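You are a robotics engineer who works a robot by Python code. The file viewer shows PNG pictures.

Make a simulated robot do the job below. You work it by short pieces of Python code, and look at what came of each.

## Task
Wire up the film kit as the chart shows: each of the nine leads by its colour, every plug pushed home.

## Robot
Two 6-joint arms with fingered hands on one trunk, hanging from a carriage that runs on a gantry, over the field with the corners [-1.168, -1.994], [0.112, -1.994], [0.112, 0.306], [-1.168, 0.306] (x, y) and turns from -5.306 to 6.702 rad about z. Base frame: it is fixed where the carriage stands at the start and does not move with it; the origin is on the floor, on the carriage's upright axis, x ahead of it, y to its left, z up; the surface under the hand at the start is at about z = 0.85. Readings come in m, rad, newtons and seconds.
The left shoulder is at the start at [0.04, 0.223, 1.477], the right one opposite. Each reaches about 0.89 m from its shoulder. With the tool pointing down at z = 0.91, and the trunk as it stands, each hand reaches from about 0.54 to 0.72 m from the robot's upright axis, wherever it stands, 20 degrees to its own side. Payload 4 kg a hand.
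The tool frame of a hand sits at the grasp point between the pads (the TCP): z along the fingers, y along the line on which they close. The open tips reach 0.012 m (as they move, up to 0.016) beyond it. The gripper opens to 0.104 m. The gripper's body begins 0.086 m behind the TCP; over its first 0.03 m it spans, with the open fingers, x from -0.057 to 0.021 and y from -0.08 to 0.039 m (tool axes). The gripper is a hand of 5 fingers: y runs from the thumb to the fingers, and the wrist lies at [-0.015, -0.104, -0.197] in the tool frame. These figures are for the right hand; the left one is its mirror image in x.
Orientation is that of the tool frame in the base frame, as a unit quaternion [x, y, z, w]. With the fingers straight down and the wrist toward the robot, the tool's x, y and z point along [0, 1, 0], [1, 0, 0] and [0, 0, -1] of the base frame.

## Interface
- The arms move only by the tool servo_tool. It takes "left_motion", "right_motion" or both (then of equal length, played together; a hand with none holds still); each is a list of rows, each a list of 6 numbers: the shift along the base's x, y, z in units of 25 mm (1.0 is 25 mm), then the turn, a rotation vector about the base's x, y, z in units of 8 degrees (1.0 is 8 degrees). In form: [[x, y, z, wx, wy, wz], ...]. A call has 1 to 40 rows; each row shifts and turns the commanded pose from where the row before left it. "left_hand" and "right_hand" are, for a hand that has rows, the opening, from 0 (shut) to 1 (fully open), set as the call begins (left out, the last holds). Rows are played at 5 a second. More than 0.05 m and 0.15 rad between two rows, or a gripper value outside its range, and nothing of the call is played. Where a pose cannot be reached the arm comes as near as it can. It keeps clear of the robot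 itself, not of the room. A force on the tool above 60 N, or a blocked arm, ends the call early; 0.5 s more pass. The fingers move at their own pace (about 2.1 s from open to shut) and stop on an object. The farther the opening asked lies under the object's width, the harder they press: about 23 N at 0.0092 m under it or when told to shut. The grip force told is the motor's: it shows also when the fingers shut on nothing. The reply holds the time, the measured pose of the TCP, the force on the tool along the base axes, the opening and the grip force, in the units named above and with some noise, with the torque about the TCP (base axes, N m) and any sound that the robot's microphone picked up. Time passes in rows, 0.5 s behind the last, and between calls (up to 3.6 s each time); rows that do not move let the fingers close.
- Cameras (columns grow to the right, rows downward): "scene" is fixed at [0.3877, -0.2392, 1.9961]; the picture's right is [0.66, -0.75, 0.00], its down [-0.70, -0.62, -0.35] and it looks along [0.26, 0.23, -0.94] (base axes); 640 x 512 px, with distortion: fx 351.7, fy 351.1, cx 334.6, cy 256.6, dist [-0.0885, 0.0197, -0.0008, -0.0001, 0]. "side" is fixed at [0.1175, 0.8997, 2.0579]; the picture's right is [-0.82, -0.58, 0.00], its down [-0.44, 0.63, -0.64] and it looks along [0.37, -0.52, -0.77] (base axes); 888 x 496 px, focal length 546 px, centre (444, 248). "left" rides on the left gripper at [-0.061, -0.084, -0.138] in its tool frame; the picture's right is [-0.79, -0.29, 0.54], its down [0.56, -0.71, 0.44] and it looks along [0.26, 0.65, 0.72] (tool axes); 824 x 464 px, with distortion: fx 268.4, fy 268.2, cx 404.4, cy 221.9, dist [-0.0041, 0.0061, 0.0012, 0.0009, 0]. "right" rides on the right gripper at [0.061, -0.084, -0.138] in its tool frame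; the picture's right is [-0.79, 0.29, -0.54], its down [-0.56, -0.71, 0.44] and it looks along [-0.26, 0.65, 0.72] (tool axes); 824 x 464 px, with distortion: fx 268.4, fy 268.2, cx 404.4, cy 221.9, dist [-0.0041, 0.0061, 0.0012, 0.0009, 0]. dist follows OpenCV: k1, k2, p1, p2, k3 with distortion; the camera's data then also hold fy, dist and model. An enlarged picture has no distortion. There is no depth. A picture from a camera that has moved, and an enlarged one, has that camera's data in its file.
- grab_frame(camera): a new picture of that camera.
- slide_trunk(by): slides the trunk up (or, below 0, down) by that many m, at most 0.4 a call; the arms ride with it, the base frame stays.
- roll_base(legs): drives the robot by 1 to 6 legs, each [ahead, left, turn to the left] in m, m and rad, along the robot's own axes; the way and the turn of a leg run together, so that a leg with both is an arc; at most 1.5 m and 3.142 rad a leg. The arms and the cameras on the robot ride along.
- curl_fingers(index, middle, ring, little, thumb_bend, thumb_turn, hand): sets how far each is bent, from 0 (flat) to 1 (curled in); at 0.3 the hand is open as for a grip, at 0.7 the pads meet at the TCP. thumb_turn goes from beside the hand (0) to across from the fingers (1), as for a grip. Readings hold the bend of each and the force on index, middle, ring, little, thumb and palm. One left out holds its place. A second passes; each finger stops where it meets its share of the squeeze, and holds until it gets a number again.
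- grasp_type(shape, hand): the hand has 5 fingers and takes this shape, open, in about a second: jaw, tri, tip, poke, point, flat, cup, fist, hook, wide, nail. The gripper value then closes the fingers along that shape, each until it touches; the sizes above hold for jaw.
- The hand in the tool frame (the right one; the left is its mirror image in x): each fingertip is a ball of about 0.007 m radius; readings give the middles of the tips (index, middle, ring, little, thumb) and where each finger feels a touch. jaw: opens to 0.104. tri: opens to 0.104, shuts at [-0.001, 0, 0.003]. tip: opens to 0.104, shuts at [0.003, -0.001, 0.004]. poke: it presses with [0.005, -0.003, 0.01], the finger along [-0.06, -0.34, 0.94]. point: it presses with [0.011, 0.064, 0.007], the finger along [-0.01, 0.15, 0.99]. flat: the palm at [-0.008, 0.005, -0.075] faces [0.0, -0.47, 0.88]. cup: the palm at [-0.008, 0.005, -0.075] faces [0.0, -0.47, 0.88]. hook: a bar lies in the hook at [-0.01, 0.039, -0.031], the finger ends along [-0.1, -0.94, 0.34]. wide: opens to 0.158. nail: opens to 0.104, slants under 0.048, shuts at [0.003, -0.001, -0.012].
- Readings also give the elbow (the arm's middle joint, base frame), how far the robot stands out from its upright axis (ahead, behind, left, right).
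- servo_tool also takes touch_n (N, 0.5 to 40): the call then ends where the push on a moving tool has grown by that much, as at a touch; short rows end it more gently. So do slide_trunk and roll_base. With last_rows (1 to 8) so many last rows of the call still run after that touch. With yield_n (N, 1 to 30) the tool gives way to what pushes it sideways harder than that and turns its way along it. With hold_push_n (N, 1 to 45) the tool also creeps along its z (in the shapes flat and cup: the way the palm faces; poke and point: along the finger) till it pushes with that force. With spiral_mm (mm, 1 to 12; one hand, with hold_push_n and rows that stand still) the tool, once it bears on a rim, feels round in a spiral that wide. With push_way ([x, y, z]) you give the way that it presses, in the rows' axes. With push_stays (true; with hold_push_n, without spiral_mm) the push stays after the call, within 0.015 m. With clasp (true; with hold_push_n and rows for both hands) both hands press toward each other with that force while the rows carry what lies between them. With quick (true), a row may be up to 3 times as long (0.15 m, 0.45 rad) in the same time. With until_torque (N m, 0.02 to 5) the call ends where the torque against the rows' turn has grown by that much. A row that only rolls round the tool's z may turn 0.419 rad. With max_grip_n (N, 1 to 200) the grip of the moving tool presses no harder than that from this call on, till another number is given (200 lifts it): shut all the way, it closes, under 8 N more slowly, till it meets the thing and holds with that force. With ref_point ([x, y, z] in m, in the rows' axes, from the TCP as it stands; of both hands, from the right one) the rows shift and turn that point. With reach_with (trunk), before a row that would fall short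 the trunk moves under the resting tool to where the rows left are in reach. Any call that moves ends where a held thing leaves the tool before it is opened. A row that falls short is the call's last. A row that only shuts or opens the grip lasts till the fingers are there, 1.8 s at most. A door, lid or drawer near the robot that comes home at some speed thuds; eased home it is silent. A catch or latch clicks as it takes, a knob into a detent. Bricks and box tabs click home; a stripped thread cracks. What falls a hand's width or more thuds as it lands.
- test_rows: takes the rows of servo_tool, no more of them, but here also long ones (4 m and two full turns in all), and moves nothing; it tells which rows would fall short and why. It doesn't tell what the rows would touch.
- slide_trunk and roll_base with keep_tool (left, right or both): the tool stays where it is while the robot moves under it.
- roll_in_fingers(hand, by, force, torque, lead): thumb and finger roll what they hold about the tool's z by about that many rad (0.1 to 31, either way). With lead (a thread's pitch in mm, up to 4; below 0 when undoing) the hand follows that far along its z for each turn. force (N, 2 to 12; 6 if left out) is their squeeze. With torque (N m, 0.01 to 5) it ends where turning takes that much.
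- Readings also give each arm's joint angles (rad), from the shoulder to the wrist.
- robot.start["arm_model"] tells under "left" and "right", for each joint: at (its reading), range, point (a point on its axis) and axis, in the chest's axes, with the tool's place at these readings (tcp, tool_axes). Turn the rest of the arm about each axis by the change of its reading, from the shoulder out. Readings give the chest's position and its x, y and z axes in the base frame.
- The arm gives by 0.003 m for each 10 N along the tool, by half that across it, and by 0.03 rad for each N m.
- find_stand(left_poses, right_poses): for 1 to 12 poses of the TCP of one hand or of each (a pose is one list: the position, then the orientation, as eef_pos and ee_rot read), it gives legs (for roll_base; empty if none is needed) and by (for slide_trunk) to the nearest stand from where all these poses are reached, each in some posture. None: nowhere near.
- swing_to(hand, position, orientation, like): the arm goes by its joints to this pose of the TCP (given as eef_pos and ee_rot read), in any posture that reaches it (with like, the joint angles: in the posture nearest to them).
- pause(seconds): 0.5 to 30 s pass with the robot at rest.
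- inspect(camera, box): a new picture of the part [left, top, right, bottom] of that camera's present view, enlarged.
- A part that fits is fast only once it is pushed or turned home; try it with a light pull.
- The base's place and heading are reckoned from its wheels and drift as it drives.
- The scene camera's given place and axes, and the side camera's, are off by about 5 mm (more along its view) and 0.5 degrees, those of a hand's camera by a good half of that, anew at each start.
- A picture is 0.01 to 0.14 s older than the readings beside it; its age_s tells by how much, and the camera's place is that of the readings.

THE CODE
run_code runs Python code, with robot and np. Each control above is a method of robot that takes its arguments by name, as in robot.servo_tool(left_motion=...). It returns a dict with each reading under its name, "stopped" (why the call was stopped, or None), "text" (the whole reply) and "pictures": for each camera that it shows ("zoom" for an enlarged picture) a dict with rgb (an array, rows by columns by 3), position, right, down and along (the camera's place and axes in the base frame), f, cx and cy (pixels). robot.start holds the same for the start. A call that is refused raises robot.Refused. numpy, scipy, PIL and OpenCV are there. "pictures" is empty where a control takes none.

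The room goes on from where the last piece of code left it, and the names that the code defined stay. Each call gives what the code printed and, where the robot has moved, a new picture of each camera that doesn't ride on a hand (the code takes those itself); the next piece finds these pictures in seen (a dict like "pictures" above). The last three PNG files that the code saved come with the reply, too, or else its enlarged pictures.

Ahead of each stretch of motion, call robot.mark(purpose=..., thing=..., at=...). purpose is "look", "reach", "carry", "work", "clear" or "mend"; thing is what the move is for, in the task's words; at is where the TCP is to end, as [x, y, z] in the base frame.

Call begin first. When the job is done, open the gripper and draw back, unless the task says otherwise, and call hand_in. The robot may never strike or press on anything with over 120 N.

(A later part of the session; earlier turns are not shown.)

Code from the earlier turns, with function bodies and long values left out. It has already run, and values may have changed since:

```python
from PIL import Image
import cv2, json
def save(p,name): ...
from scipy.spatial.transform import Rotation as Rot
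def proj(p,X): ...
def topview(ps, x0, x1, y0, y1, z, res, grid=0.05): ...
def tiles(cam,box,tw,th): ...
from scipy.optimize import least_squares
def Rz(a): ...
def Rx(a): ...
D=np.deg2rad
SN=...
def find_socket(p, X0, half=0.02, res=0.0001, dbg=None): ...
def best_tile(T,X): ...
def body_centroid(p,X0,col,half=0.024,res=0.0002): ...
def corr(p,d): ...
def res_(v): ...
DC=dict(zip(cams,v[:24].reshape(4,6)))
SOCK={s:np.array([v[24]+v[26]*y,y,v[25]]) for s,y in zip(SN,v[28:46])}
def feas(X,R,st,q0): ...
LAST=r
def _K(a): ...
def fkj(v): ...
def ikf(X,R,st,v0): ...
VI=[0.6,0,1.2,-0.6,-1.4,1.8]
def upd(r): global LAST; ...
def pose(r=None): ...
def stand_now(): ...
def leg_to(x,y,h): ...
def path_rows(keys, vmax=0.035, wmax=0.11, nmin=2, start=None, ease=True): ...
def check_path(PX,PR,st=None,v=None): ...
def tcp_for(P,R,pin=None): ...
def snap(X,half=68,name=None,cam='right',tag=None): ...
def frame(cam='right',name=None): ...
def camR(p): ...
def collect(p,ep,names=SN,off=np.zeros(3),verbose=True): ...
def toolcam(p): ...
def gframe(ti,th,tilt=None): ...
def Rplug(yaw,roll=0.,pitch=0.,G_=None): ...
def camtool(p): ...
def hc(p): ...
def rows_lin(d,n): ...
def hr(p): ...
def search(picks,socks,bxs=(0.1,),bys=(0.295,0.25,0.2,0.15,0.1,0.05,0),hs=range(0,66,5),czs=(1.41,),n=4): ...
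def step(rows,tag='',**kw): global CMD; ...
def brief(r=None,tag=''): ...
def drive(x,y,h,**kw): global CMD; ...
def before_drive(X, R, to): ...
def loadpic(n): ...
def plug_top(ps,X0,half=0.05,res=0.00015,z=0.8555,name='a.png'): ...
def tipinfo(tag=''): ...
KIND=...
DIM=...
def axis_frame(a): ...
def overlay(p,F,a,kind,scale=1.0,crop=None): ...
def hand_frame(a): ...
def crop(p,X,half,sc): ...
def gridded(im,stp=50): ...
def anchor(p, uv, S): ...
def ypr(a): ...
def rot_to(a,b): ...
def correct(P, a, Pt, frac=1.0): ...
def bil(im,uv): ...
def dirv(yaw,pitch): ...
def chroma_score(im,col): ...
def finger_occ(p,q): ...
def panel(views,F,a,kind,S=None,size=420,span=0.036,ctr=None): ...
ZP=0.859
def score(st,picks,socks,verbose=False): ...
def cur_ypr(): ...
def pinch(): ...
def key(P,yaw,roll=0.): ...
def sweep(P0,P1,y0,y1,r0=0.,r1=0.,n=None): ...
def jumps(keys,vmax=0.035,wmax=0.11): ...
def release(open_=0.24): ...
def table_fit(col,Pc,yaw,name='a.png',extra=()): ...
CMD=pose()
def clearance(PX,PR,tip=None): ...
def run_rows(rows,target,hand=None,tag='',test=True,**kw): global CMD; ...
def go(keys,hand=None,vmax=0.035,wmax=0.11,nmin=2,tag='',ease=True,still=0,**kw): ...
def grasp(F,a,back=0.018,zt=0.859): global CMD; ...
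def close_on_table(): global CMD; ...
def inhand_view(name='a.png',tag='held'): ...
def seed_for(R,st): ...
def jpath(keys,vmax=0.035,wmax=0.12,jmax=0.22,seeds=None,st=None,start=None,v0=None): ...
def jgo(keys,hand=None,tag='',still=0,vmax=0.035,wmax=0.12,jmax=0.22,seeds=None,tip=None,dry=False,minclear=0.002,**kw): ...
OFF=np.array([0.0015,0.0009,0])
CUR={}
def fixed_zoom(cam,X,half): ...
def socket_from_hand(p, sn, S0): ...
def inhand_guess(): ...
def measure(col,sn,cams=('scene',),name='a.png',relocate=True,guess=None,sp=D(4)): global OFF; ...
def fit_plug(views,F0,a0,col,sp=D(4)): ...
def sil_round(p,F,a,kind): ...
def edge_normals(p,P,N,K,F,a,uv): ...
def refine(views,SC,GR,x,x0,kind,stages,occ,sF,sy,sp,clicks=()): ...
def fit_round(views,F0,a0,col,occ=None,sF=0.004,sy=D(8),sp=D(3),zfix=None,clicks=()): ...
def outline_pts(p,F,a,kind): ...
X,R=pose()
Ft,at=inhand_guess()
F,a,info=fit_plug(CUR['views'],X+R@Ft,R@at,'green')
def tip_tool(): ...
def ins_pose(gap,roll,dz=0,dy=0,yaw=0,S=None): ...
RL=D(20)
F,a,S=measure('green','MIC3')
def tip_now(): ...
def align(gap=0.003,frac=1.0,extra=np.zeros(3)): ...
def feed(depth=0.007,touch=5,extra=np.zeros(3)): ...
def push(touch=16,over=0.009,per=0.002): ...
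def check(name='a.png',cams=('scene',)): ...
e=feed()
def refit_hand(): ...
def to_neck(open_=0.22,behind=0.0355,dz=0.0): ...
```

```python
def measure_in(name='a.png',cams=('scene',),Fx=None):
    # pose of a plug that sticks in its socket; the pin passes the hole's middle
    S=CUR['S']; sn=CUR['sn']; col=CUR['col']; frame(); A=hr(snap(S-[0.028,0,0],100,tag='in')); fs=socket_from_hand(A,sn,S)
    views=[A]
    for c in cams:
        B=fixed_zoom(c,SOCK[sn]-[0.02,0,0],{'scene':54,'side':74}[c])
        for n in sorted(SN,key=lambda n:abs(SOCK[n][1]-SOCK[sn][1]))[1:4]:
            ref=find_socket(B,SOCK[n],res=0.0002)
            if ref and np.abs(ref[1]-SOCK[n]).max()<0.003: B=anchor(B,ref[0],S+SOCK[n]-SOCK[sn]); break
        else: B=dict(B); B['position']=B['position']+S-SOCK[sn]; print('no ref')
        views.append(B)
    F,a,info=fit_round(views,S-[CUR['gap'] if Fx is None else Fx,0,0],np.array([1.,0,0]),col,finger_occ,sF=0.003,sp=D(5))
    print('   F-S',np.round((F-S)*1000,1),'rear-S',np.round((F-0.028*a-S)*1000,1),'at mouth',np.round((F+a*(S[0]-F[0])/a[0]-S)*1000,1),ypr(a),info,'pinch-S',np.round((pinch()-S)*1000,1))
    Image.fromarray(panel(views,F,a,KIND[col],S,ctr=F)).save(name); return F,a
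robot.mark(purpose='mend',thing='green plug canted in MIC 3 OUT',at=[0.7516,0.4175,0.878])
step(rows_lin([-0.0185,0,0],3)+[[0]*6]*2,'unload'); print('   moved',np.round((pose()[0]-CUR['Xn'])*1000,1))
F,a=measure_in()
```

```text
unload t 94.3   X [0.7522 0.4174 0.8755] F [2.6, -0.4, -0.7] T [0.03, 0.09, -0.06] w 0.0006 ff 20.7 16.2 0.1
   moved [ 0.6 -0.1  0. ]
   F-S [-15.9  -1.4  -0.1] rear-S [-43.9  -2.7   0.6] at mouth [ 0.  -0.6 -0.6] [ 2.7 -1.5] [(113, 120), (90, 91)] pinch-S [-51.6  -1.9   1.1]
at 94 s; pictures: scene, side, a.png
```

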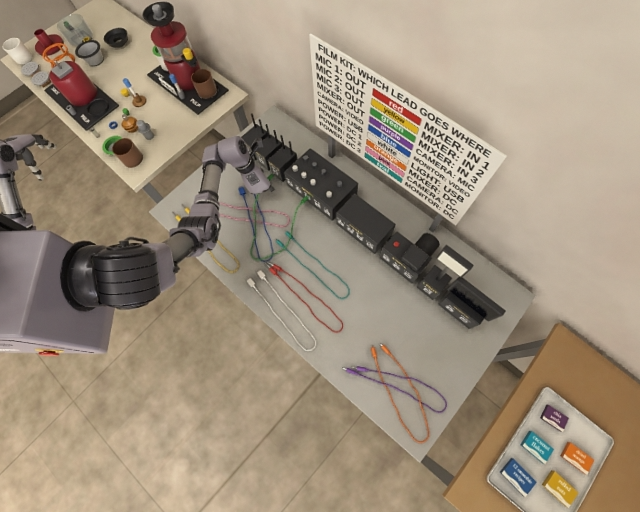

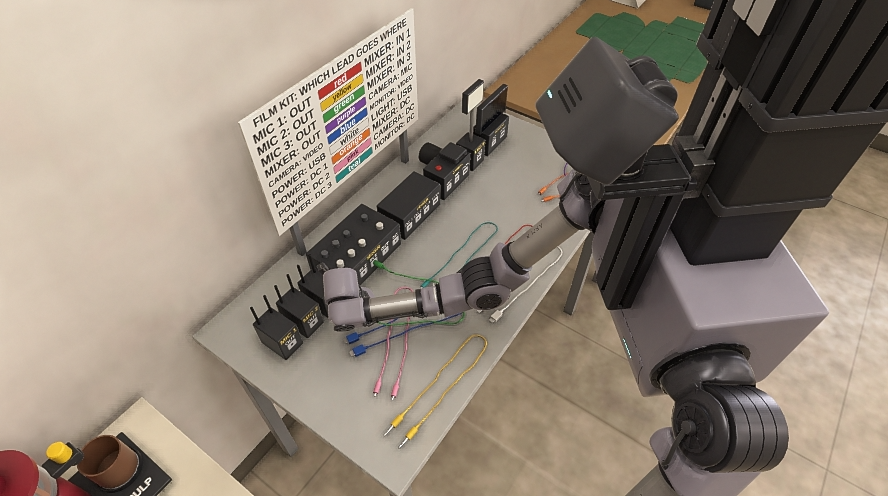

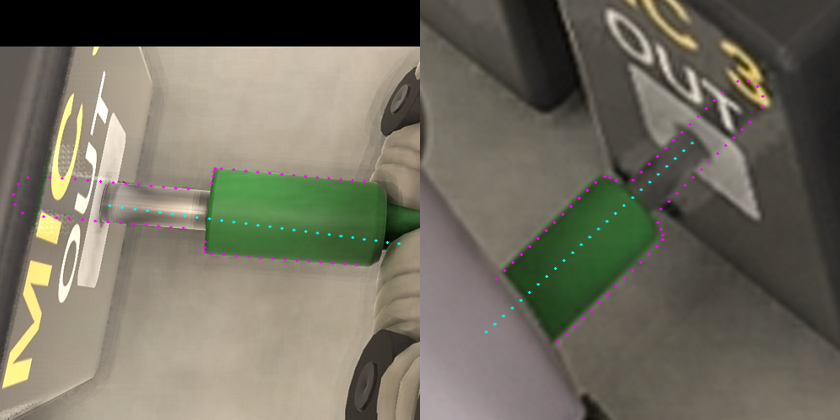

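```python
robot.mark(purpose='work',thing='push green plug home in MIC 3 OUT',at=[0.769,0.4195,0.876])
step(rows_lin([0.001,0.0026,0.0],1)+rows_lin([0.004,0,0.001],2)+rows_lin([0.020,0,0],11),'push',touch_n=11); print('   moved',np.round((pose()[0]-CUR['Xn'])*1000,1))
F,a=measure_in(Fx=max(0,0.017-(pose()[0]-CUR['Xn'])[0]))
```

```text
push t 97.1 STOP stopped in row 12 (right hand): the force on the tool changed by as mu X [0.7612 0.4211 0.8751] F [-1.6, 0.0, 0.2] T [0.01, 0.07, -0.12] w 0.001 ff 23.9 16.5 0.1
   moved [ 9.6  3.6 -0.4]
   F-S [-7.2  0.5 -1.2] rear-S [-35.2   0.2  -1. ] at mouth [ 0.   0.6 -1.3] [ 0.7 -0.5] [(88, 90), (97, 97)] pinch-S [-42.6   1.8   0.7]
at 97 s; pictures: scene, side, a.png
```

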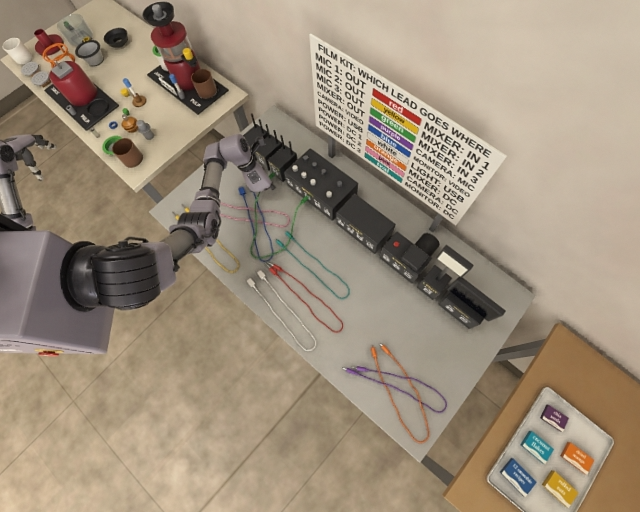

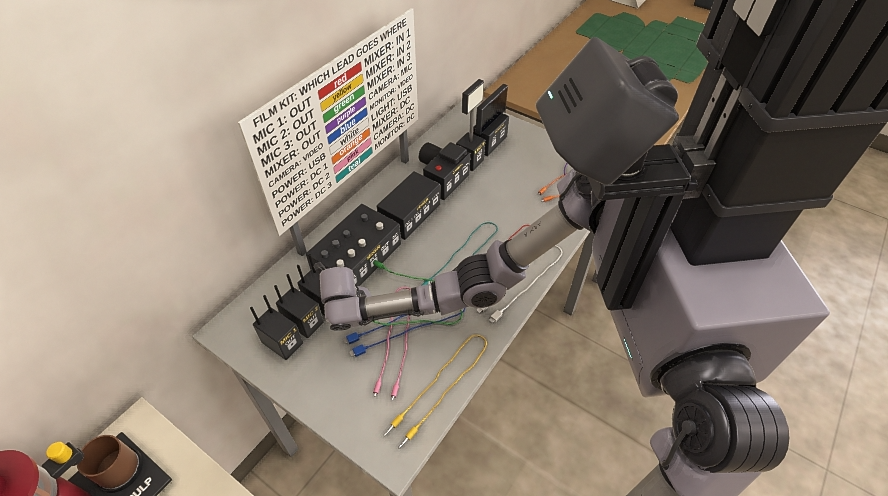

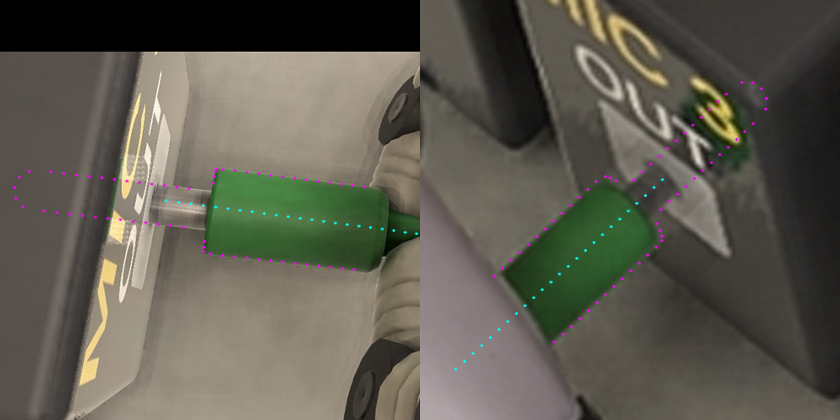

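```python
step(rows_lin([0.008,0,0.0022],4),'push',touch_n=28); print('   moved',np.round((pose()[0]-CUR['Xn'])*1000,1))
r=step(rows_lin([0.006,0,0.0005],3),'push',touch_n=28); print('   moved',np.round((pose()[0]-CUR['Xn'])*1000,1))
if 'snap' not in r['text']: r=step(rows_lin([0.006,0,0.0005],3),'push',touch_n=20); print('   moved',np.round((pose()[0]-CUR['Xn'])*1000,1))
check()
```

```text
push t 98.4   X [0.7612 0.4191 0.8747] F [-12.6, 0.4, -1.4] T [0.0, -0.09, -0.22] w 0.001 ff 29.4 16.6 0.1
   moved [ 9.6  1.6 -0.8]
push t 99.4   X [0.7677 0.4212 0.8759] F [-12.6, -0.3, -1.7] T [0.0, -0.13, -0.2] w 0.001 ff 30.1 16.3 0.1
   moved [16.1  3.7  0.4]
push t 100.3   X [0.7696 0.4201 0.8763] F [-20.3, -0.4, -1.3] T [0.06, -0.18, -0.26] w 0.0009 ff 33.5 16.6 0.0
    ['heard: snap']
   moved [18.   2.6  0.8]
at 100 s; pictures: scene, side, a.png
```

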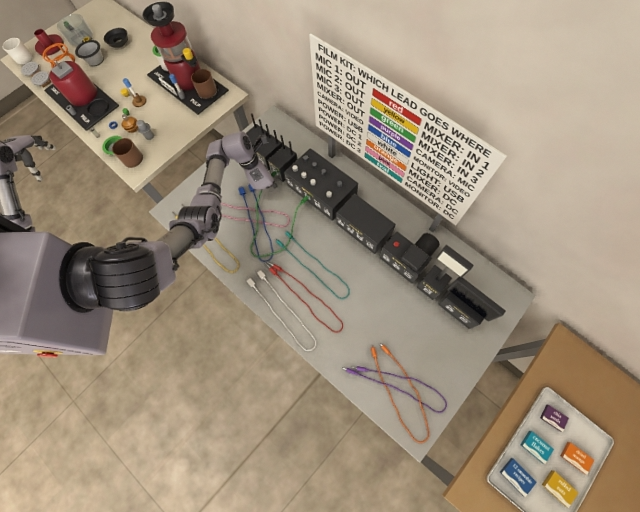

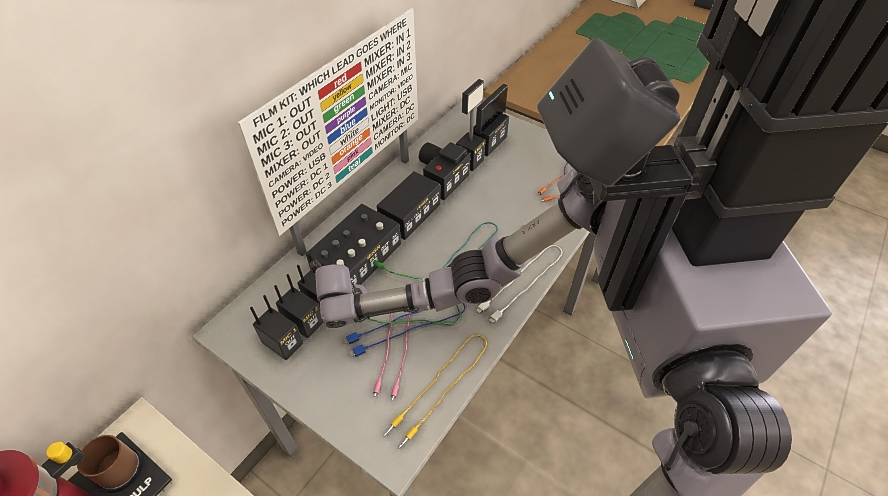

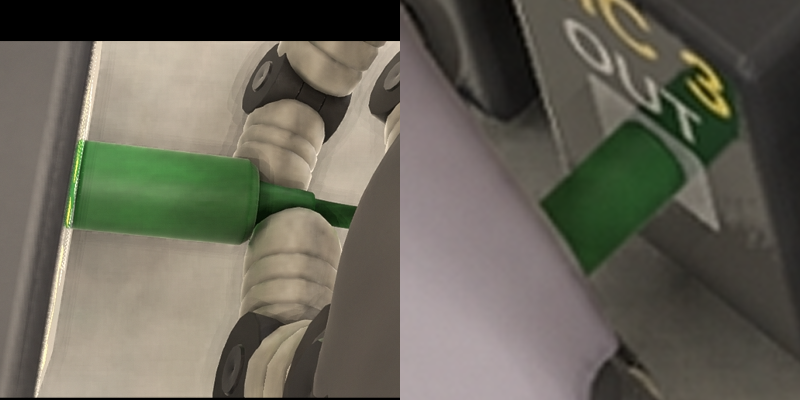

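```python
def pull(extra=0.0035):
    d=pose()[0]-CMD[0]; d[0]-=extra; X0=pose()[0]
    step(rows_lin(d,2)+[[0]*6]*2,'pull'); print('    moved',np.round((pose()[0]-X0)*1000,1))
def survey(cam='scene',x=(0.38,0.84),y=(-0.58,0.68),res=0.001,name='a.png'):
    box={'scene':[160,140,500,450],'side':[250,120,630,460]}[cam]; T=[corr(p,DC[cam]) for p in tiles(cam,box,*{'scene':(160,128),'side':(222,124)}[cam])]
    im=topview(T,x[0],x[1],y[0],y[1],0.856,res); Image.fromarray(im).save(name); return T
pull()
TS=survey()
```

```text
pull t 101.1   X [0.7693 0.4202 0.8774] F [3.1, 1.5, -6.0] T [0.03, 0.09, -0.09] w 0.0002 ff 22.1 15.2 0.1
    moved [-0.3  0.1  1.1]
at 101 s; pictures: scene, side, a.png
```

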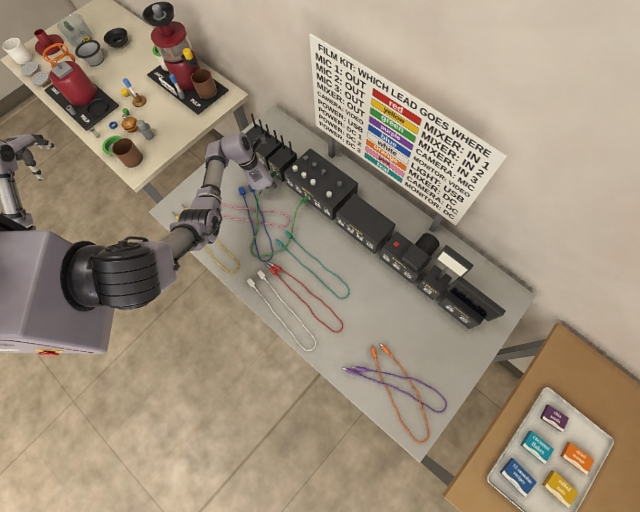

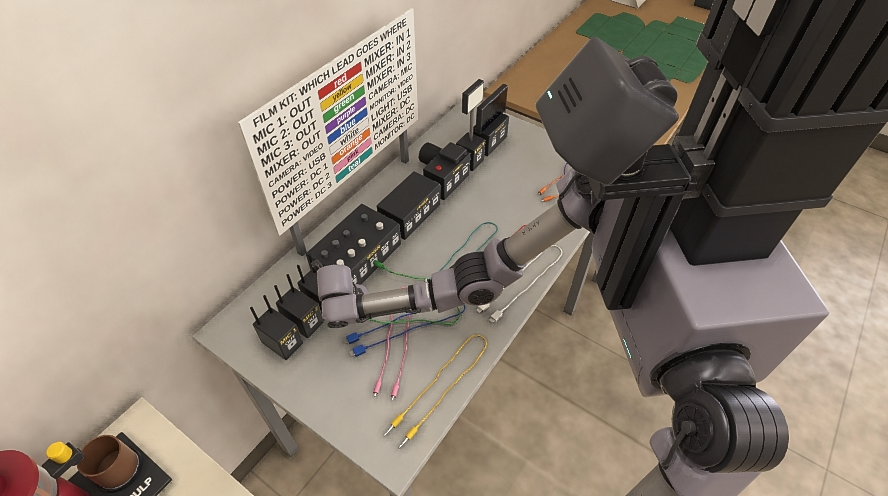

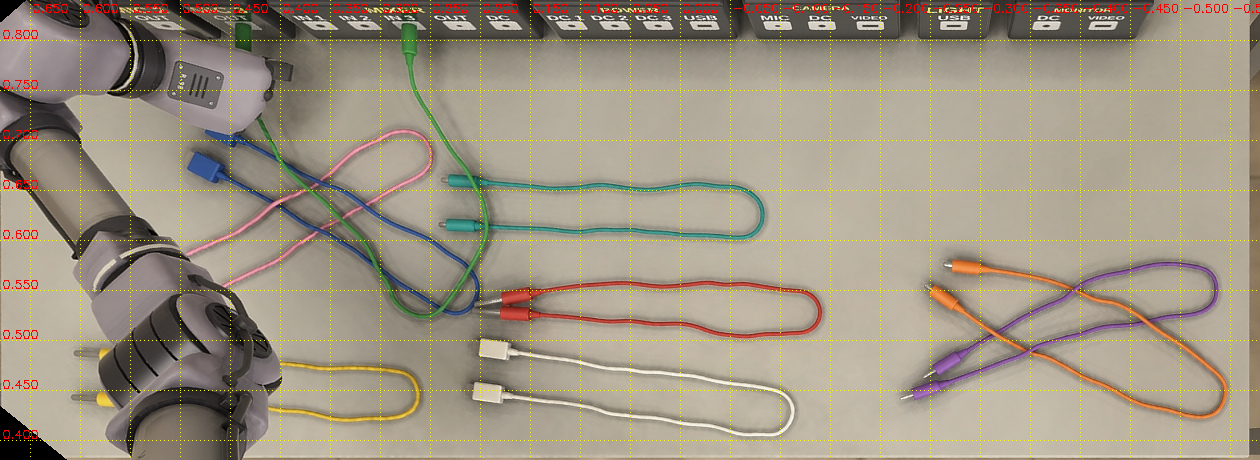

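```python
robot.mark(purpose='clear',thing='green plug in MIC 3 OUT',at=[0.745,0.43,0.92])
release(0.26)
P0=pinch(); r0=cur_ypr()[2]; yaw=D(62); PB=np.array([0.672,0.473,0.859])+OFF
print(score(stand_now(),[(0.672,0.473,62),(0.708,0.455,62),(0.652,0.484,62)],[]))
robot.mark(purpose='reach',thing='blue lead, near plug, to slide it aside',at=[0.672,0.473,0.85])
jgo([key(P0+[-0.012,0.002,0.03],0,r0),key([0.71,0.45,0.93],D(28),r0*0.4),key(PB+[0,0,0.032],yaw)],hand=0.31,still=1,tag='hover'); tipinfo()
frame(); b1=hr(snap([0.69,0.464,0.855],140,'a.png',tag='blue pair'))
b2=fixed_zoom('side',[0.69,0.464,0.86],74); save(b2,'b.png')
```

```text
open t 103.2   X [0.7686 0.4203 0.8772] F [0.1, -0.3, 0.5] T [0.0, 0.01, 0.03] w 0.0281 ff 0.0 0.0 0.1
0.13002104062896574
  path {'n': 13, 'margin': 0.2, 'min_q6': 1.21, 'max_q2': 0.03, 'elbow_z': 1.086, 'end': [0.22, -0.2, 1.25, -0.83, -1.21, 1.83]} clear ((0.019, 0, 2, 0), 0.035)
Traceback (most recent call last):
  File "code66", line 7, in <module>
    jgo([key(P0+[-0.012,0.002,0.03],0,r0),key([0.71,0.45,0.93],D(28),r0*0.4),key(PB+[0,0,0.032],yaw)],hand=0.31,still=1,tag='hover'); tipinfo()
    ~~~^^^^^^^^^^^^^^^^^^^^^^^^^^^^^^^^^^^^^^^^^^^^^^^^^^^^^^^^^^^^^^^^^^^^^^^^^^^^^^^^^^^^^^^^^^^^^^^^^^^^^^^^^^^^^^^^^^^^^^^^^^^^^
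  File "code56", line 32, in jgo
    return run_rows(rows+[[0]*6]*still,keys[-1],hand,tag,**kw)
  File "code53", line 38, in run_rows
    t=robot.test_rows(right_motion=rows); assert 'every row is in reach' in t['text'],t['text']
                                                 ^^^^^^^^^^^^^^^^^^^^^^^^^^^^^^^^^^^^
AssertionError: right hand would fall short: row 11, 12, 13 (row 11: the arm would meet the robot's body; short by 0.012 m and 0.105 rad; another posture of the arm reaches the last pose; with reach_with the robot looks for a place from which the rows are in reach)
right fingertips at the last pose, as now bent (base frame): [[0.694, 0.459, 0.893], [0.659, 0.452, 0.921], [0.644, 0.442, 0.924], [0.631, 0.431, 0.925], [0.658, 0.482, 0.894]]
at 103 s; pictures: scene, side
```

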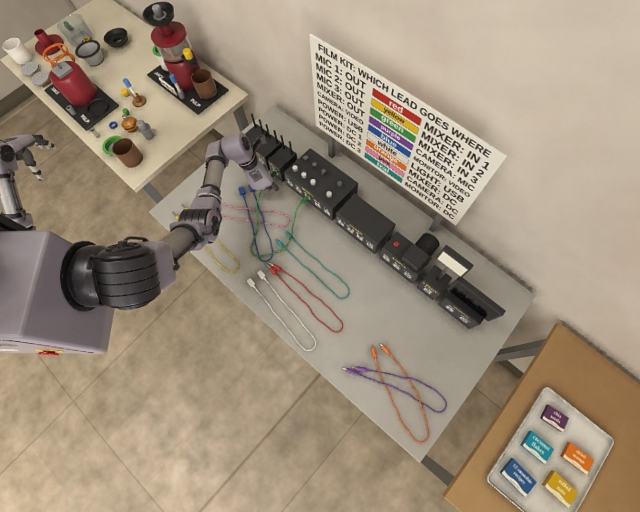

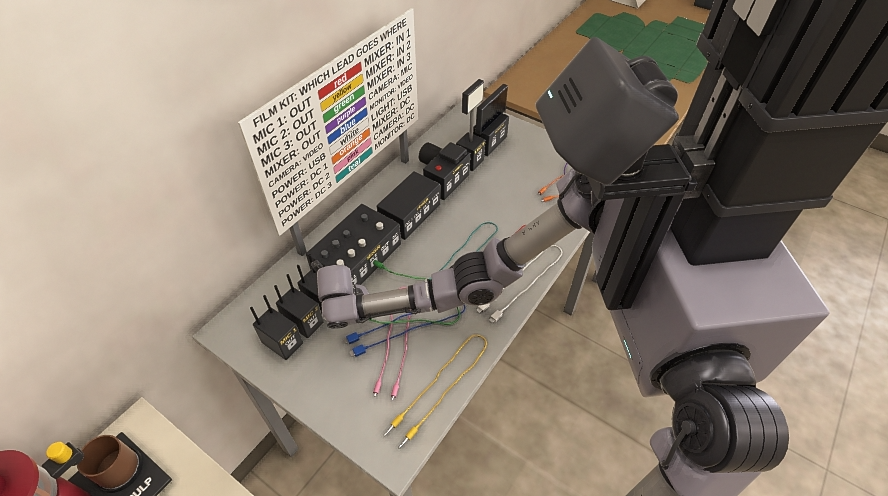

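```python
def marg(v,mg,el): return min(mg,(el[2]-0.97)*10,1.35-v[1],(v[1]+0.13)*1.5,abs(v[4])-0.4)
def score(st,picks,socks,verbose=False):
    m=9
    for (x,y,a) in picks:
        for z in (ZP-0.003,ZP+0.06):
            R=Rplug(D(a)); v,mg,el=ikf(tcp_for([x,y,z],R),R,st,seed_for(R,st)); m=min(m,marg(v,mg,el))
            if verbose: print('pick',np.round(v,2),round(mg,2),np.round(el,2))
            if m<0 and not verbose: return m
    for (n,rl) in socks:
        for d in ([-0.008,0,0],[-0.08,0,0.02]):
            R=Rplug(0,D(rl)); v,mg,el=ikf(tcp_for(SOCK[n]+d,R),R,st,VI); m=min(m,marg(v,mg,el))
            if verbose: print(n,np.round(v,2),round(mg,2),np.round(el,2))
            if m<0 and not verbose: return m
    return m
kw=dict(bxs=(0.1,0.05,0.0,-0.05,-0.1),bys=(0.297,0.25),hs=range(35,76,5))
print('blue',search([(0.652,0.484,62),(0.708,0.455,62)],[],**kw))
print('pink',search([(0.573,0.523,113),(0.515,0.497,113)],[],**kw))
print('yellow',search([(0.484,0.561,88),(0.44,0.5635,88)],[],**kw))
for s in ([('CVID',0)],[('CDC',0)],[('MONVID',0)],[('PUSB',0),('LUSB',0)],[('DC3',0),('MONDC',0)],[('DC2',0)]): print(s,search([],s,bys=(0.297,0.25,0.2,0.15,0.1,0.05,0),hs=range(10,56,5)))
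```

```text
blue [(0.63, (-0.05, 0.297, 65, 1.41)), (0.6, (-0.05, 0.297, 70, 1.41)), (0.58, (-0.05, 0.297, 75, 1.41)), (0.58, (-0.05, 0.25, 75, 1.41))]
pink [(0.48, (0.0, 0.25, 70, 1.41)), (0.47, (0.05, 0.25, 75, 1.41)), (0.47, (0.0, 0.297, 65, 1.41)), (0.47, (0.0, 0.25, 75, 1.41))]
yellow [(0.54, (-0.1, 0.297, 75, 1.41)), (0.47, (-0.1, 0.25, 75, 1.41)), (0.41, (-0.1, 0.297, 70, 1.41)), (0.36, (-0.05, 0.297, 75, 1.41))]
[('CVID', 0)] [(0.53, (0.1, 0.25, 30, 1.41)), (0.48, (0.1, 0.2, 25, 1.41)), (0.46, (0.1, 0.2, 30, 1.41)), (0.42, (0.1, 0.15, 25, 1.41))]
[('CDC', 0)] [(0.53, (0.1, 0.297, 30, 1.41)), (0.48, (0.1, 0.25, 25, 1.41)), (0.47, (0.1, 0.25, 30, 1.41)), (0.42, (0.1, 0.2, 25, 1.41))]
[('MONVID', 0)] [(0.51, (0.1, 0, 30, 1.41)), (0.47, (0.1, 0.05, 30, 1.41)), (0.45, (0.1, 0, 25, 1.41)), (0.37, (0.1, 0, 35, 1.41))]
[('PUSB', 0), ('LUSB', 0)] [(0.31, (0.1, 0.2, 25, 1.41)), (0.3, (0.1, 0.25, 35, 1.41)), (0.3, (0.1, 0.2, 30, 1.41)), (0.3, (0.1, 0.15, 25, 1.41))]
[('DC3', 0), ('MONDC', 0)] [(0.29, (0.1, 0.15, 30, 1.41)), (0.23, (0.1, 0.15, 35, 1.41)), (0.23, (0.1, 0.1, 35, 1.41)), (0.18, (0.1, 0, 40, 1.41))]
[('DC2', 0)] [(0.36, (0.1, 0.297, 25, 1.41)), (0.33, (0.1, 0.25, 25, 1.41)), (0.32, (0.1, 0.297, 20, 1.41)), (0.3, (0.1, 0.297, 30, 1.41))]
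at 103 s; pictures: none, as the robot has not moved
```

```python
pk=[(0.652,0.484,62),(0.708,0.455,62),(0.573,0.523,113),(0.515,0.497,113)]
for s in [(0.03,0.297,52),(0.03,0.297,56),(0.0,0.297,52),(0.0,0.297,56),(0.03,0.297,60)]: print(s,round(score((s[0],s[1],D(s[2]),1.41),pk,[]),2))
jgo([key(P0+[-0.012,0.002,0.03],0,r0),key([0.72,0.445,0.93],D(22),r0*0.5)],hand=0.31,tag='rise')
drive(0.01,0.297,D(55),keep_tool='right')
jgo([key(PB+[0,0,0.032],yaw)],still=1,tag='hover'); tipinfo()
frame(); b1=hr(snap([0.69,0.464,0.855],140,'a.png',tag='blue pair'))
b2=fixed_zoom('side',[0.69,0.464,0.86],74); save(b2,'b.png')
```

```text
(0.03, 0.297, 52) 0.04
(0.03, 0.297, 56) 0.16
(0.0, 0.297, 52) 0.16
(0.0, 0.297, 56) 0.28
(0.03, 0.297, 60) 0.27
  path {'n': 7, 'margin': 0.26, 'min_q6': 1.56, 'max_q2': 0.03, 'elbow_z': 1.117, 'end': [0.47, -0.11, 1.11, -0.59, -1.65, 2.36]} clear ((0.019, 0, 2, 0), 0.034)
rise t 105.1   X [0.7201 0.4444 0.9181] F [-0.4, -1.0, 0.1] T [-0.01, 0.0, 0.02] w 0.0319 ff 0.0 0.0 0.1
    err mm [-0.  -0.1  1.5] deg [0.2 0.2 0.3]
leg [-0.061  0.063] 0.218 max x,y [0.093 0.302]
drive t 107.6   X [0.7228 0.4415 0.9184] F [0.5, 0.8, 0.4] T [0.0, 0.04, -0.01] w 0.0319 ff 0.0 0.0 0.1
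   stand [0.0161, 0.2969, 0.957]
  path {'n': 8, 'margin': 0.35, 'min_q6': 1.28, 'max_q2': 0.24, 'elbow_z': 1.085, 'end': [0.23, 0.13, 1.24, -0.52, -1.28, 1.92]} clear ((0.065, 0, 3, 0), 0.036)
hover t 109.6   X [0.6727 0.4727 0.877 ] F [0.2, -0.2, -0.3] T [0.02, 0.02, -0.01] w 0.0319 ff 0.0 0.0 0.1
    err mm [-1.9  1.1 -0.9] deg [-0.1 -0.1 -0.1]
    tips z [0.8894 0.8908] [ 0.0075  0.0223 -0.0119] [ 0.0001 -0.0242 -0.0131] dist 0.0471 gf 0.0
at 110 s; pictures: scene, side, a.png, b.png
```

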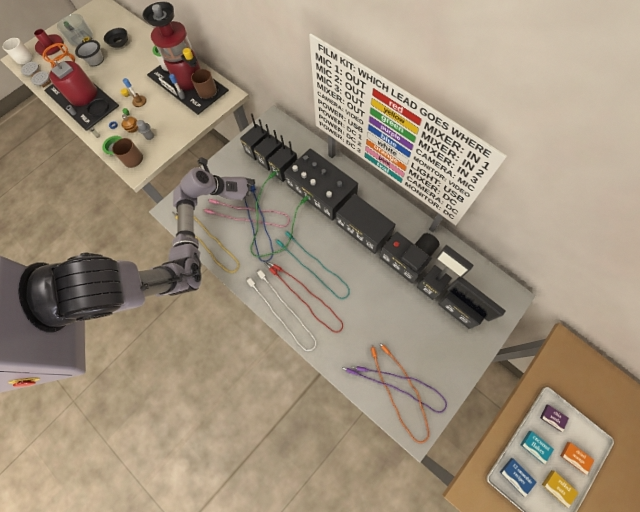

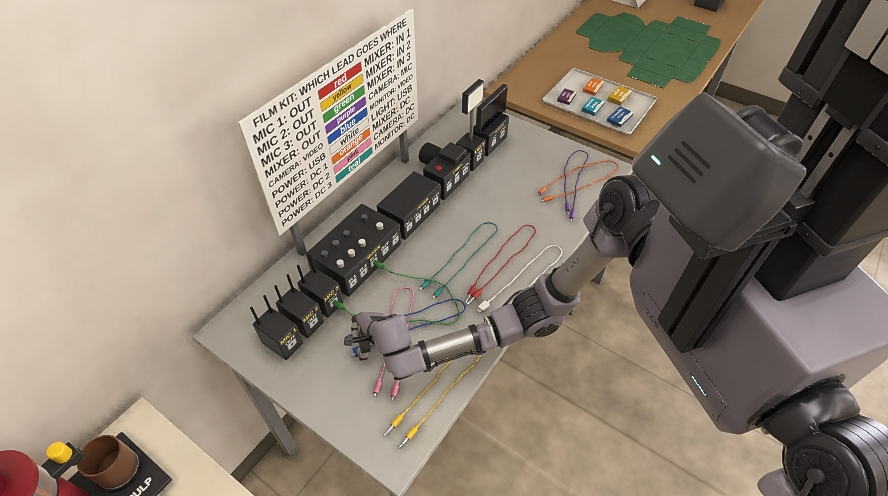

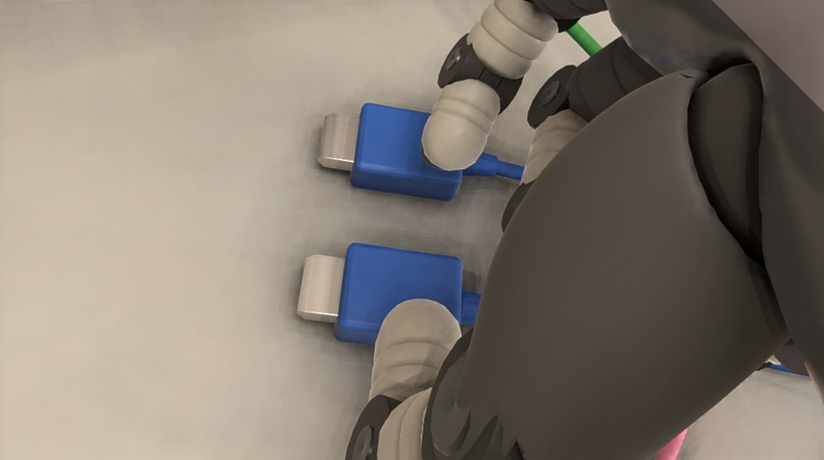

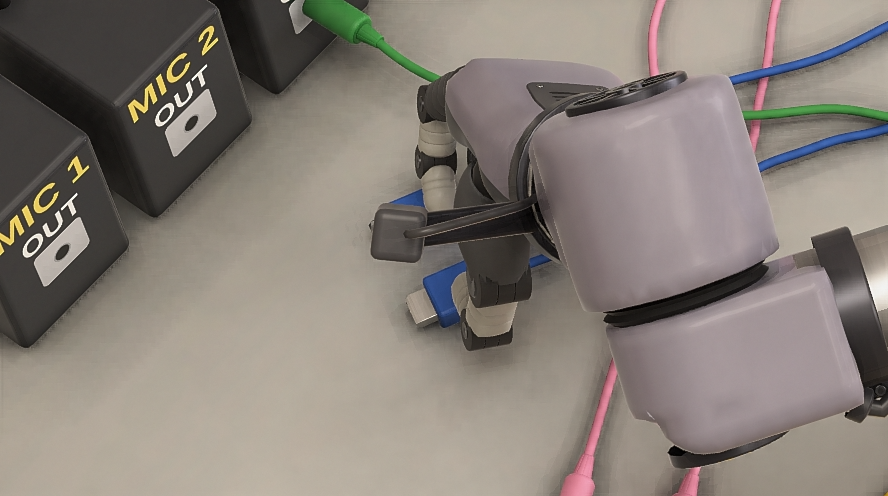

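```python
DIM['hdmi']=dict(W=0.0200,T=0.0115,L=0.028,w=0.014,t=0.0045,lp=0.0095,rb=0.0057)
DIM['usb']=dict(W=0.0170,T=0.0090,L=0.028,w=0.012,t=0.0045,lp=0.0115,rb=0.0045)
def box_samples(C,ctr,hs,r,skip_rear=False):
    # in plug axes: camera C, box centre ctr, half sizes hs, edge radius r
    h=np.array(hs)-r; P=[];E=[];N=[];K=[]; c=C-ctr
    for ax in range(3):
        i,j=[k for k in range(3) if k!=ax]
        for si in(1,-1):
            for sj in(1,-1):
                if skip_rear and ax!=0 and (si if i==0 else 1)<0: continue
                vi=si*c[i]>hs[i]; vj=sj*c[j]>hs[j]
                if not(vi or vj): continue
                n_=max(3,int(2*h[ax]/0.0012)); t=np.linspace(-h[ax]+0.0006,h[ax]-0.0006,n_); p=np.zeros((n_,3)); p[:,ax]=t; p[:,i]=si*h[i]; p[:,j]=sj*h[j]
                e=np.zeros(3); e[ax]=1; o=np.zeros(3); o[i]=si; o[j]=sj; o/=np.sqrt(2)
                if vi and vj: n=np.tile(o,(n_,1)); k=1
                else: n=np.cross(e,p-c); n/=np.linalg.norm(n,axis=1,keepdims=True); n*=np.sign(n@o)[:,None]; k=0
                P.append(ctr+p+r*n); E.append(np.tile(e,(n_,1))); N.append(n); K+=[k]*n_
    return np.vstack(P),np.vstack(E),np.vstack(N),np.array(K)
def flat_samples(p,F,M,d):
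    C=M.T@(np.array(p['position'])-F); hb=np.array([d['L'],d['W'],d['T']])/2; cb=np.array([-d['L']/2,0,0])
    P,E,N,K=box_samples(C,cb,hb,0.001)
    P2,E2,N2,K2=box_samples(C,np.array([d['lp']/2,0,0]),np.array([d['lp'],d['w'],d['t']])/2,0.0005,True)
    dv=C-P2; t1=(cb-hb-P2)/dv; t2=(cb+hb-P2)/dv; tn=np.minimum(t1,t2).max(1); tf=np.maximum(t1,t2).min(1); vis=~((tn<tf)&(tf>0))&(P2[:,0]>0.001)
    return np.r_[P,P2[vis]],np.r_[E,E2[vis]],np.r_[N,N2[vis]],np.r_[K,K2[vis]+2]
def hand_mask(p):
    # rough mask of the thumb, and of the hand's bulk, in a hand-camera view
    h,w=p['rgb'].shape[:2]; m=np.zeros((h,w),np.uint8)
    if 'tips' in p:
        X,R=p['X'],p['R']; t=p['tips'][4]
        for c,r in [(t+s*np.array([-0.002,-0.022,-0.003]),0.0085) for s in(0,0.3,0.6,1)]+[(p['tips'][0],0.0075)]:
            c=X+R@c; uv=proj(p,c)
            if r==0.0075 and np.linalg.norm(c-p['position'])>p.get('pd',0): continue
            cv2.circle(m,(int(uv[0]),int(uv[1])),int(r*p['f']/np.linalg.norm(c-p['position'])),1,-1)
    return m>0
def fit_flat(views,F0,M0,col,sF=(0.003,0.003,0.003),sr=(D(5),D(5),D(8)),d=None,rngs=(0.004,0.0025,0.0015,0.001,0.0007),freedim=()):
    d=dict(d or DIM[KIND[col]]); IM=[cv2.GaussianBlur(p['rgb'].astype(np.float32),(0,0),0.9) for p in views]
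    SC=[chroma_score(p['rgb'],col) if col!='white' else None for p in views]
    HM=[hand_mask(dict(p,pd=np.linalg.norm(F0-p['position'])-0.005)) for p in views]; F=np.array(F0,float); M=M0.copy()
    for rng in rngs:
        C=[]
        for vi,p in enumerate(views):
            P,E,N,K=flat_samples(p,F,M,d); W=F+P@M.T; uv=proj(p,W); t=proj(p,W+0.0005*E@M.T)-uv; t/=np.linalg.norm(t,axis=1,keepdims=True)+1e-12
            n=np.c_[-t[:,1],t[:,0]]; n*=np.where((n*(proj(p,W+0.0005*N@M.T)-uv)).sum(1)<0,-1,1)[:,None]
            ppm=p['f']/np.linalg.norm(F-p['position']); s=np.arange(-rng*ppm,rng*ppm+0.01,0.25); Q=uv[:,None]+s[None,:,None]*n[:,None]
            pr=sum(bil(IM[vi],Q+k*t[:,None]) for k in(-2,0,2))/3; g=np.linalg.norm(np.gradient(pr,axis=1),axis=2)*4; h,w=IM[vi].shape[:2]
            cs=bil(SC[vi],Q) if SC[vi] is not None else None
            for i in range(len(P)):
                if not(2<uv[i,0]<w-3 and 2<uv[i,1]<h-3) or HM[vi][int(uv[i,1]),int(uv[i,0])]: continue
                if K[i]==0 and cs is not None:
                    js=np.where((cs[i,:-1]>=0.5)&(cs[i,1:]<0.5))[0]
                    if len(js)==0: continue
                    j=js[np.argmin(np.abs(s[js]))]; e=s[j]+0.25*(cs[i,j]-0.5)/(cs[i,j]-cs[i,j+1]); wt=1
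                else:
                    if rng>0.002 and (cs is not None or K[i]!=0): continue
                    j=np.argmax(g[i]*np.exp(-0.5*(s/(0.7*rng*ppm))**2))
                    if g[i,j]<2.5 or j in(0,len(s)-1): continue
                    e=s[j]; wt={0:1,1:0.4,2:0.8,3:0.3}[K[i]]
                C.append((vi,P[i],uv[i]+e*n[i],n[i],wt/max(0.5,0.00015*ppm),K[i]))
        vi_=np.array([c[0] for c in C]); PP=np.array([c[1] for c in C]); qq=np.array([c[2] for c in C]); nn=np.array([c[3] for c in C]); ww=np.array([c[4] for c in C]); kk=np.array([c[5] for c in C])
        def unpack(x):
            S_=np.ones((len(PP),3))
            for v,k in zip(x[6:],freedim): S_[(kk<2) if k in'LWT' else (kk>=2),{'L':0,'W':1,'T':2,'lp':0,'w':1,'t':2}[k]]=1+v
            return F+x[:3],M@Rot.from_rotvec(x[3:6]).as_matrix(),S_
        def rs(x):
            F2,M2,S_=unpack(x); W=F2+(PP*S_)@M2.T; U=np.zeros((len(W),2))
            for v,p in enumerate(views): U[vi_==v]=proj(p,W[vi_==v])
            return ww*((U-qq)*nn).sum(1)
        sc=max(1.0,rng/0.0008)
        def allr(x):
            r=rs(x); F2,M2,_=unpack(x)
            return np.r_[np.sign(r)*sc*np.sqrt(np.log1p((r/sc)**2)),3*(F2-F0)/np.array(sF),3*cv2.Rodrigues(M0.T@M2)[0].ravel()/np.array(sr),x[6:]/0.1]
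        x=least_squares(allr,np.zeros(6+len(freedim)),x_scale=np.r_[[0.001]*3,[0.02]*(3+len(freedim))],max_nfev=20).x; r=rs(x); F,M,_=unpack(x)
        for v,k in zip(x[6:],freedim): d[k]*=1+v
    info=[(int(((vi_==v)&(np.abs(r)<2)).sum()),int((vi_==v).sum())) for v in range(len(views))]
    return F,M,info,d
FLATM={}
def outline_pts(p,F,a,kind):
    if kind in('usb','hdmi'):
        M=FLATM['M']; return F+flat_samples(p,F,M,FLATM.get('d') or DIM[kind])[0]@M.T
    return sil_round(p,F,a,kind)[0][::2]
ims=[]
for c in ([0.708,0.455],[0.672,0.473]):
    F0=np.r_[c,0.8543]+OFF+0.014*dirv(yaw,0)
    F,M,info,d=fit_flat([b1],F0,Rz(yaw),'blue',sF=(0.004,0.004,0.0001),sr=(D(0.1),D(0.1),D(8)),freedim=('W','T','lp','w'))
    print(np.round(F-0.014*M[:,0],4),ypr(M[:,0]),info,{k:round(v*1000,1) for k,v in d.items()}); FLATM.update(M=M,d=d); ims.append(panel([b1],F,M[:,0],'hdmi',span=0.028,ctr=F-0.01*M[:,0]))
Image.fromarray(np.hstack(ims)).save('a.png')
```

```text
[0.7084 0.4569 0.8543] [61.9 -0. ] [(139, 156)] {'W': np.float64(18.9), 'T': np.float64(13.7), 'L': 28.0, 'w': np.float64(14.6), 't': 4.5, 'lp': np.float64(9.4), 'rb': 5.7}
[0.6719 0.4746 0.8543] [62.3 -0. ] [(129, 131)] {'W': np.float64(21.7), 'T': np.float64(8.3), 'L': 28.0, 'w': np.float64(14.5), 't': 4.5, 'lp': np.float64(9.7), 'rb': 5.7}
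at 110 s; pictures: a.png
```

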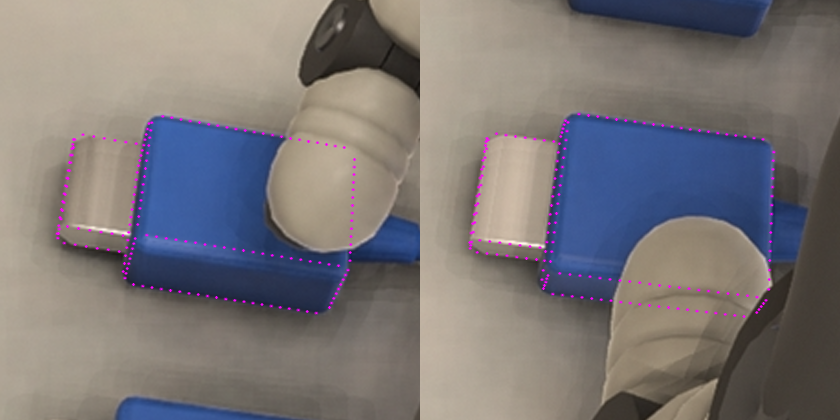

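```python
DIM['hdmi'].update(W=0.0202,T=0.0113,w=0.0144,lp=0.0096); FLATM.pop('d')
def nudge_then_hover(Pn,yn,halfw,slide,Pt,yt,open_t,zlow=0.8615,gap=0.0025):
    # the index tip comes down beside the neighbour at Pn, draws it toward the thumb, then the hand hops over the target Pt
    R=Rplug(yn); left=np.array([-np.sin(yn),np.cos(yn),0]); T=np.array(LAST['right_fingertips'])
    Pi=np.r_[Pn[:2],zlow]-(halfw+0.007+gap)*left; X=Pi-R@T[0]-0.5*(pose()[0]-CMD[0])*[1,1,0]
    X2=X+(slide+gap)*left
    go([(X+[0,0,0.012],R),(X,R)],vmax=0.01,tag='down',still=1)
    Rt=Rplug(yt); Xt=tcp_for(np.r_[Pt[:2],0.885],Rt)
    r1,_,_=path_rows([(X2,R)],0.008,start=CMD,ease=False)
    r2,_,_=path_rows([(X2+[0,0,0.018]+0.001*left,R),((X2+Xt)/2*[1,1,0]+[0,0,Xt[2]+0.004],Rt),(Xt,Rt)],0.018,start=(X2,R))
    run_rows(r1+[[0]*6]+r2+[[0]*6],(Xt,Rt),tag='slide'); tipinfo()
def table_fit_flat(col,Pc,yaw,name='a.png',half=100):
    kind=KIND[col]; zc=0.8485+DIM[kind]['T']/2; a0=dirv(yaw,0); frame(); p=hr(snap(np.r_[Pc[:2],zc]+0.004*a0,half,tag=col+' table'))
    F,M,info,d=fit_flat([p],np.r_[Pc[:2],zc]+0.014*a0,Rz(yaw),col,sF=(0.004,0.004,0.0001),sr=(D(0.1),D(0.1),D(8)))
    FLATM.update(M=M); a=M[:,0]; Image.fromarray(panel([p],F,a,kind,size=460,span=0.045,ctr=F-0.01*a)).save(name); print('fit centre',np.round(F-0.014*a,4),'yaw',ypr(a)[0],info); return F,a
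robot.mark(purpose='work',thing='slide the near blue plug aside for the thumb',at=[0.648,0.487,0.848])
PA=np.array([0.7084,0.4569,0])
nudge_then_hover(np.array([0.6719,0.4746]),D(62.3),0.0101,0.024,PA-0.003*dirv(yaw,0),D(62),0.3)
robot.mark(purpose='reach',thing='blue lead, far plug',at=[0.707,0.453,0.845])
F,a=table_fit_flat('blue',PA,D(62))
b2=fixed_zoom('side',[0.68,0.47,0.86],74); save(b2,'b.png')
```

```text
down t 111.3   X [0.6715 0.478  0.8534] F [-1.0, -0.4, 5.0] T [-0.13, -0.16, -0.05] w 0.0319 ff 5.7 0.1 0.1
    err mm [ 0.3 -0.5  4.2] deg [-0.1 -0.5  0.1]
slide t 114.3   X [0.7082 0.4527 0.8726] F [-0.1, -0.2, -0.1] T [0.02, -0.02, 0.0] w 0.0328 ff 0.1 0.0 0.1
    err mm [-1.3 -0.1  0.7] deg [0.1 0.  0.1]
    tips z [0.8849 0.8865] [ 0.0075  0.0223 -0.0119] [ 0.0001 -0.0242 -0.0131] dist 0.0471 gf 0.1
fit centre [0.7093 0.4543 0.8542] yaw 61.7 [(126, 136)]
at 114 s; pictures: scene, side, a.png, b.png
```

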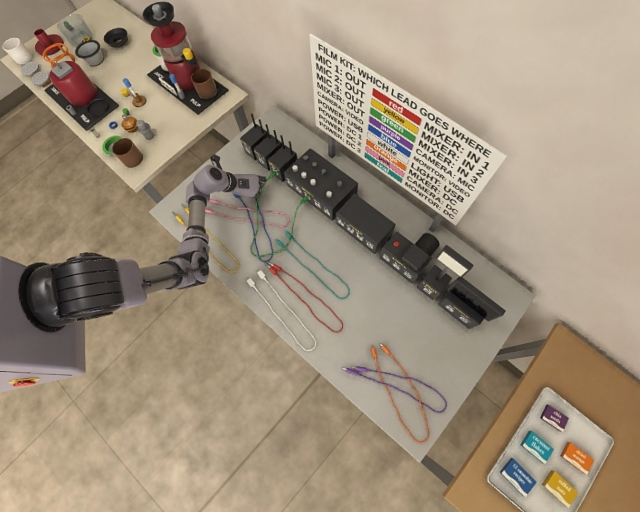

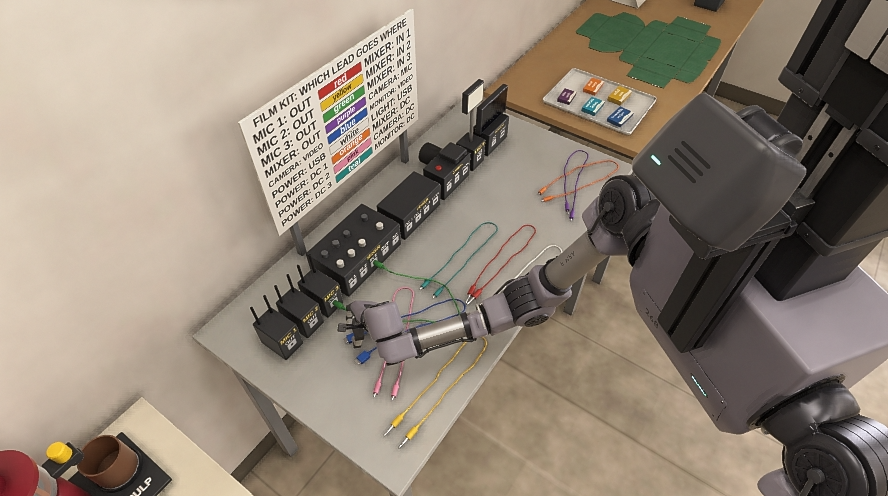

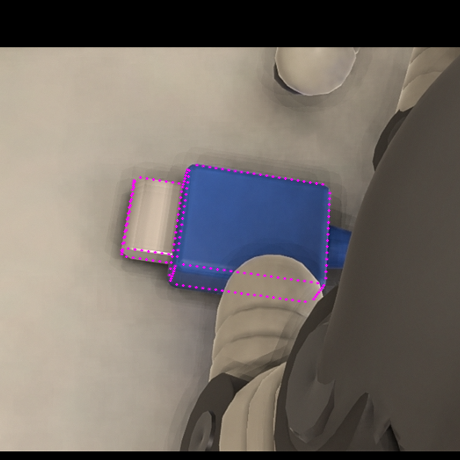

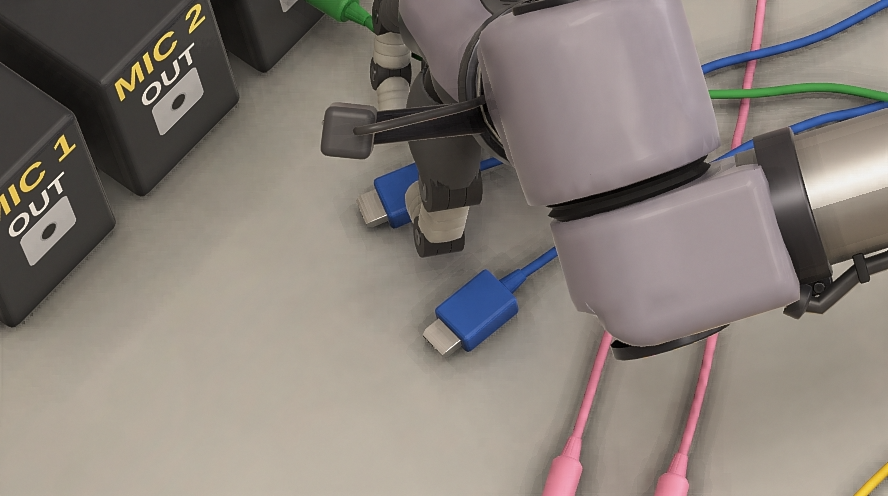

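```python
CUR.clear()
grasp(F,a,back=0.017)
step(rows_lin([0,0,0.024],3),'lift',max_grip_n=200); tipinfo()
inhand_view()
b2=fixed_zoom('side',pinch(),74); save(b2,'b.png')
```

```text
touch t 116.7 STOP stopped in row 8 (right hand): the force on the tool changed by as muc X [0.7099 0.4523 0.8482] F [0.1, 0.8, 2.3] T [-0.08, -0.13, -0.01] w 0.0333 ff 0.0 0.0 0.1
    tips z [0.8608 0.8618] [ 0.0075  0.0223 -0.0119] [ 0.0001 -0.0242 -0.0131] dist 0.0471 gf 0.0
    pinch vs plug front (along, left) [-15.3   1.6]
close t 119.5   X [0.7108 0.4519 0.8479] F [-1.2, -0.6, 2.5] T [-0.04, -0.08, 0.02] w 0.0167 ff 4.7 5.1 0.1
    tips z [0.8607 0.862 ] [ 0.0067  0.014  -0.0121] [ 0.0005 -0.0182 -0.0137] dist 0.0328 gf 4.9
lift t 120.4   X [0.711  0.4513 0.869 ] F [0.2, -1.1, -0.2] T [0.0, 0.05, 0.03] w 0.0132 ff 19.6 19.5 0.0
    tips z [0.8811 0.8829] [ 0.0072  0.0117 -0.011 ] [ 0.0005 -0.0182 -0.0135] dist 0.0307 gf 22.9
at 120 s; pictures: scene, side, a.png, b.png
```

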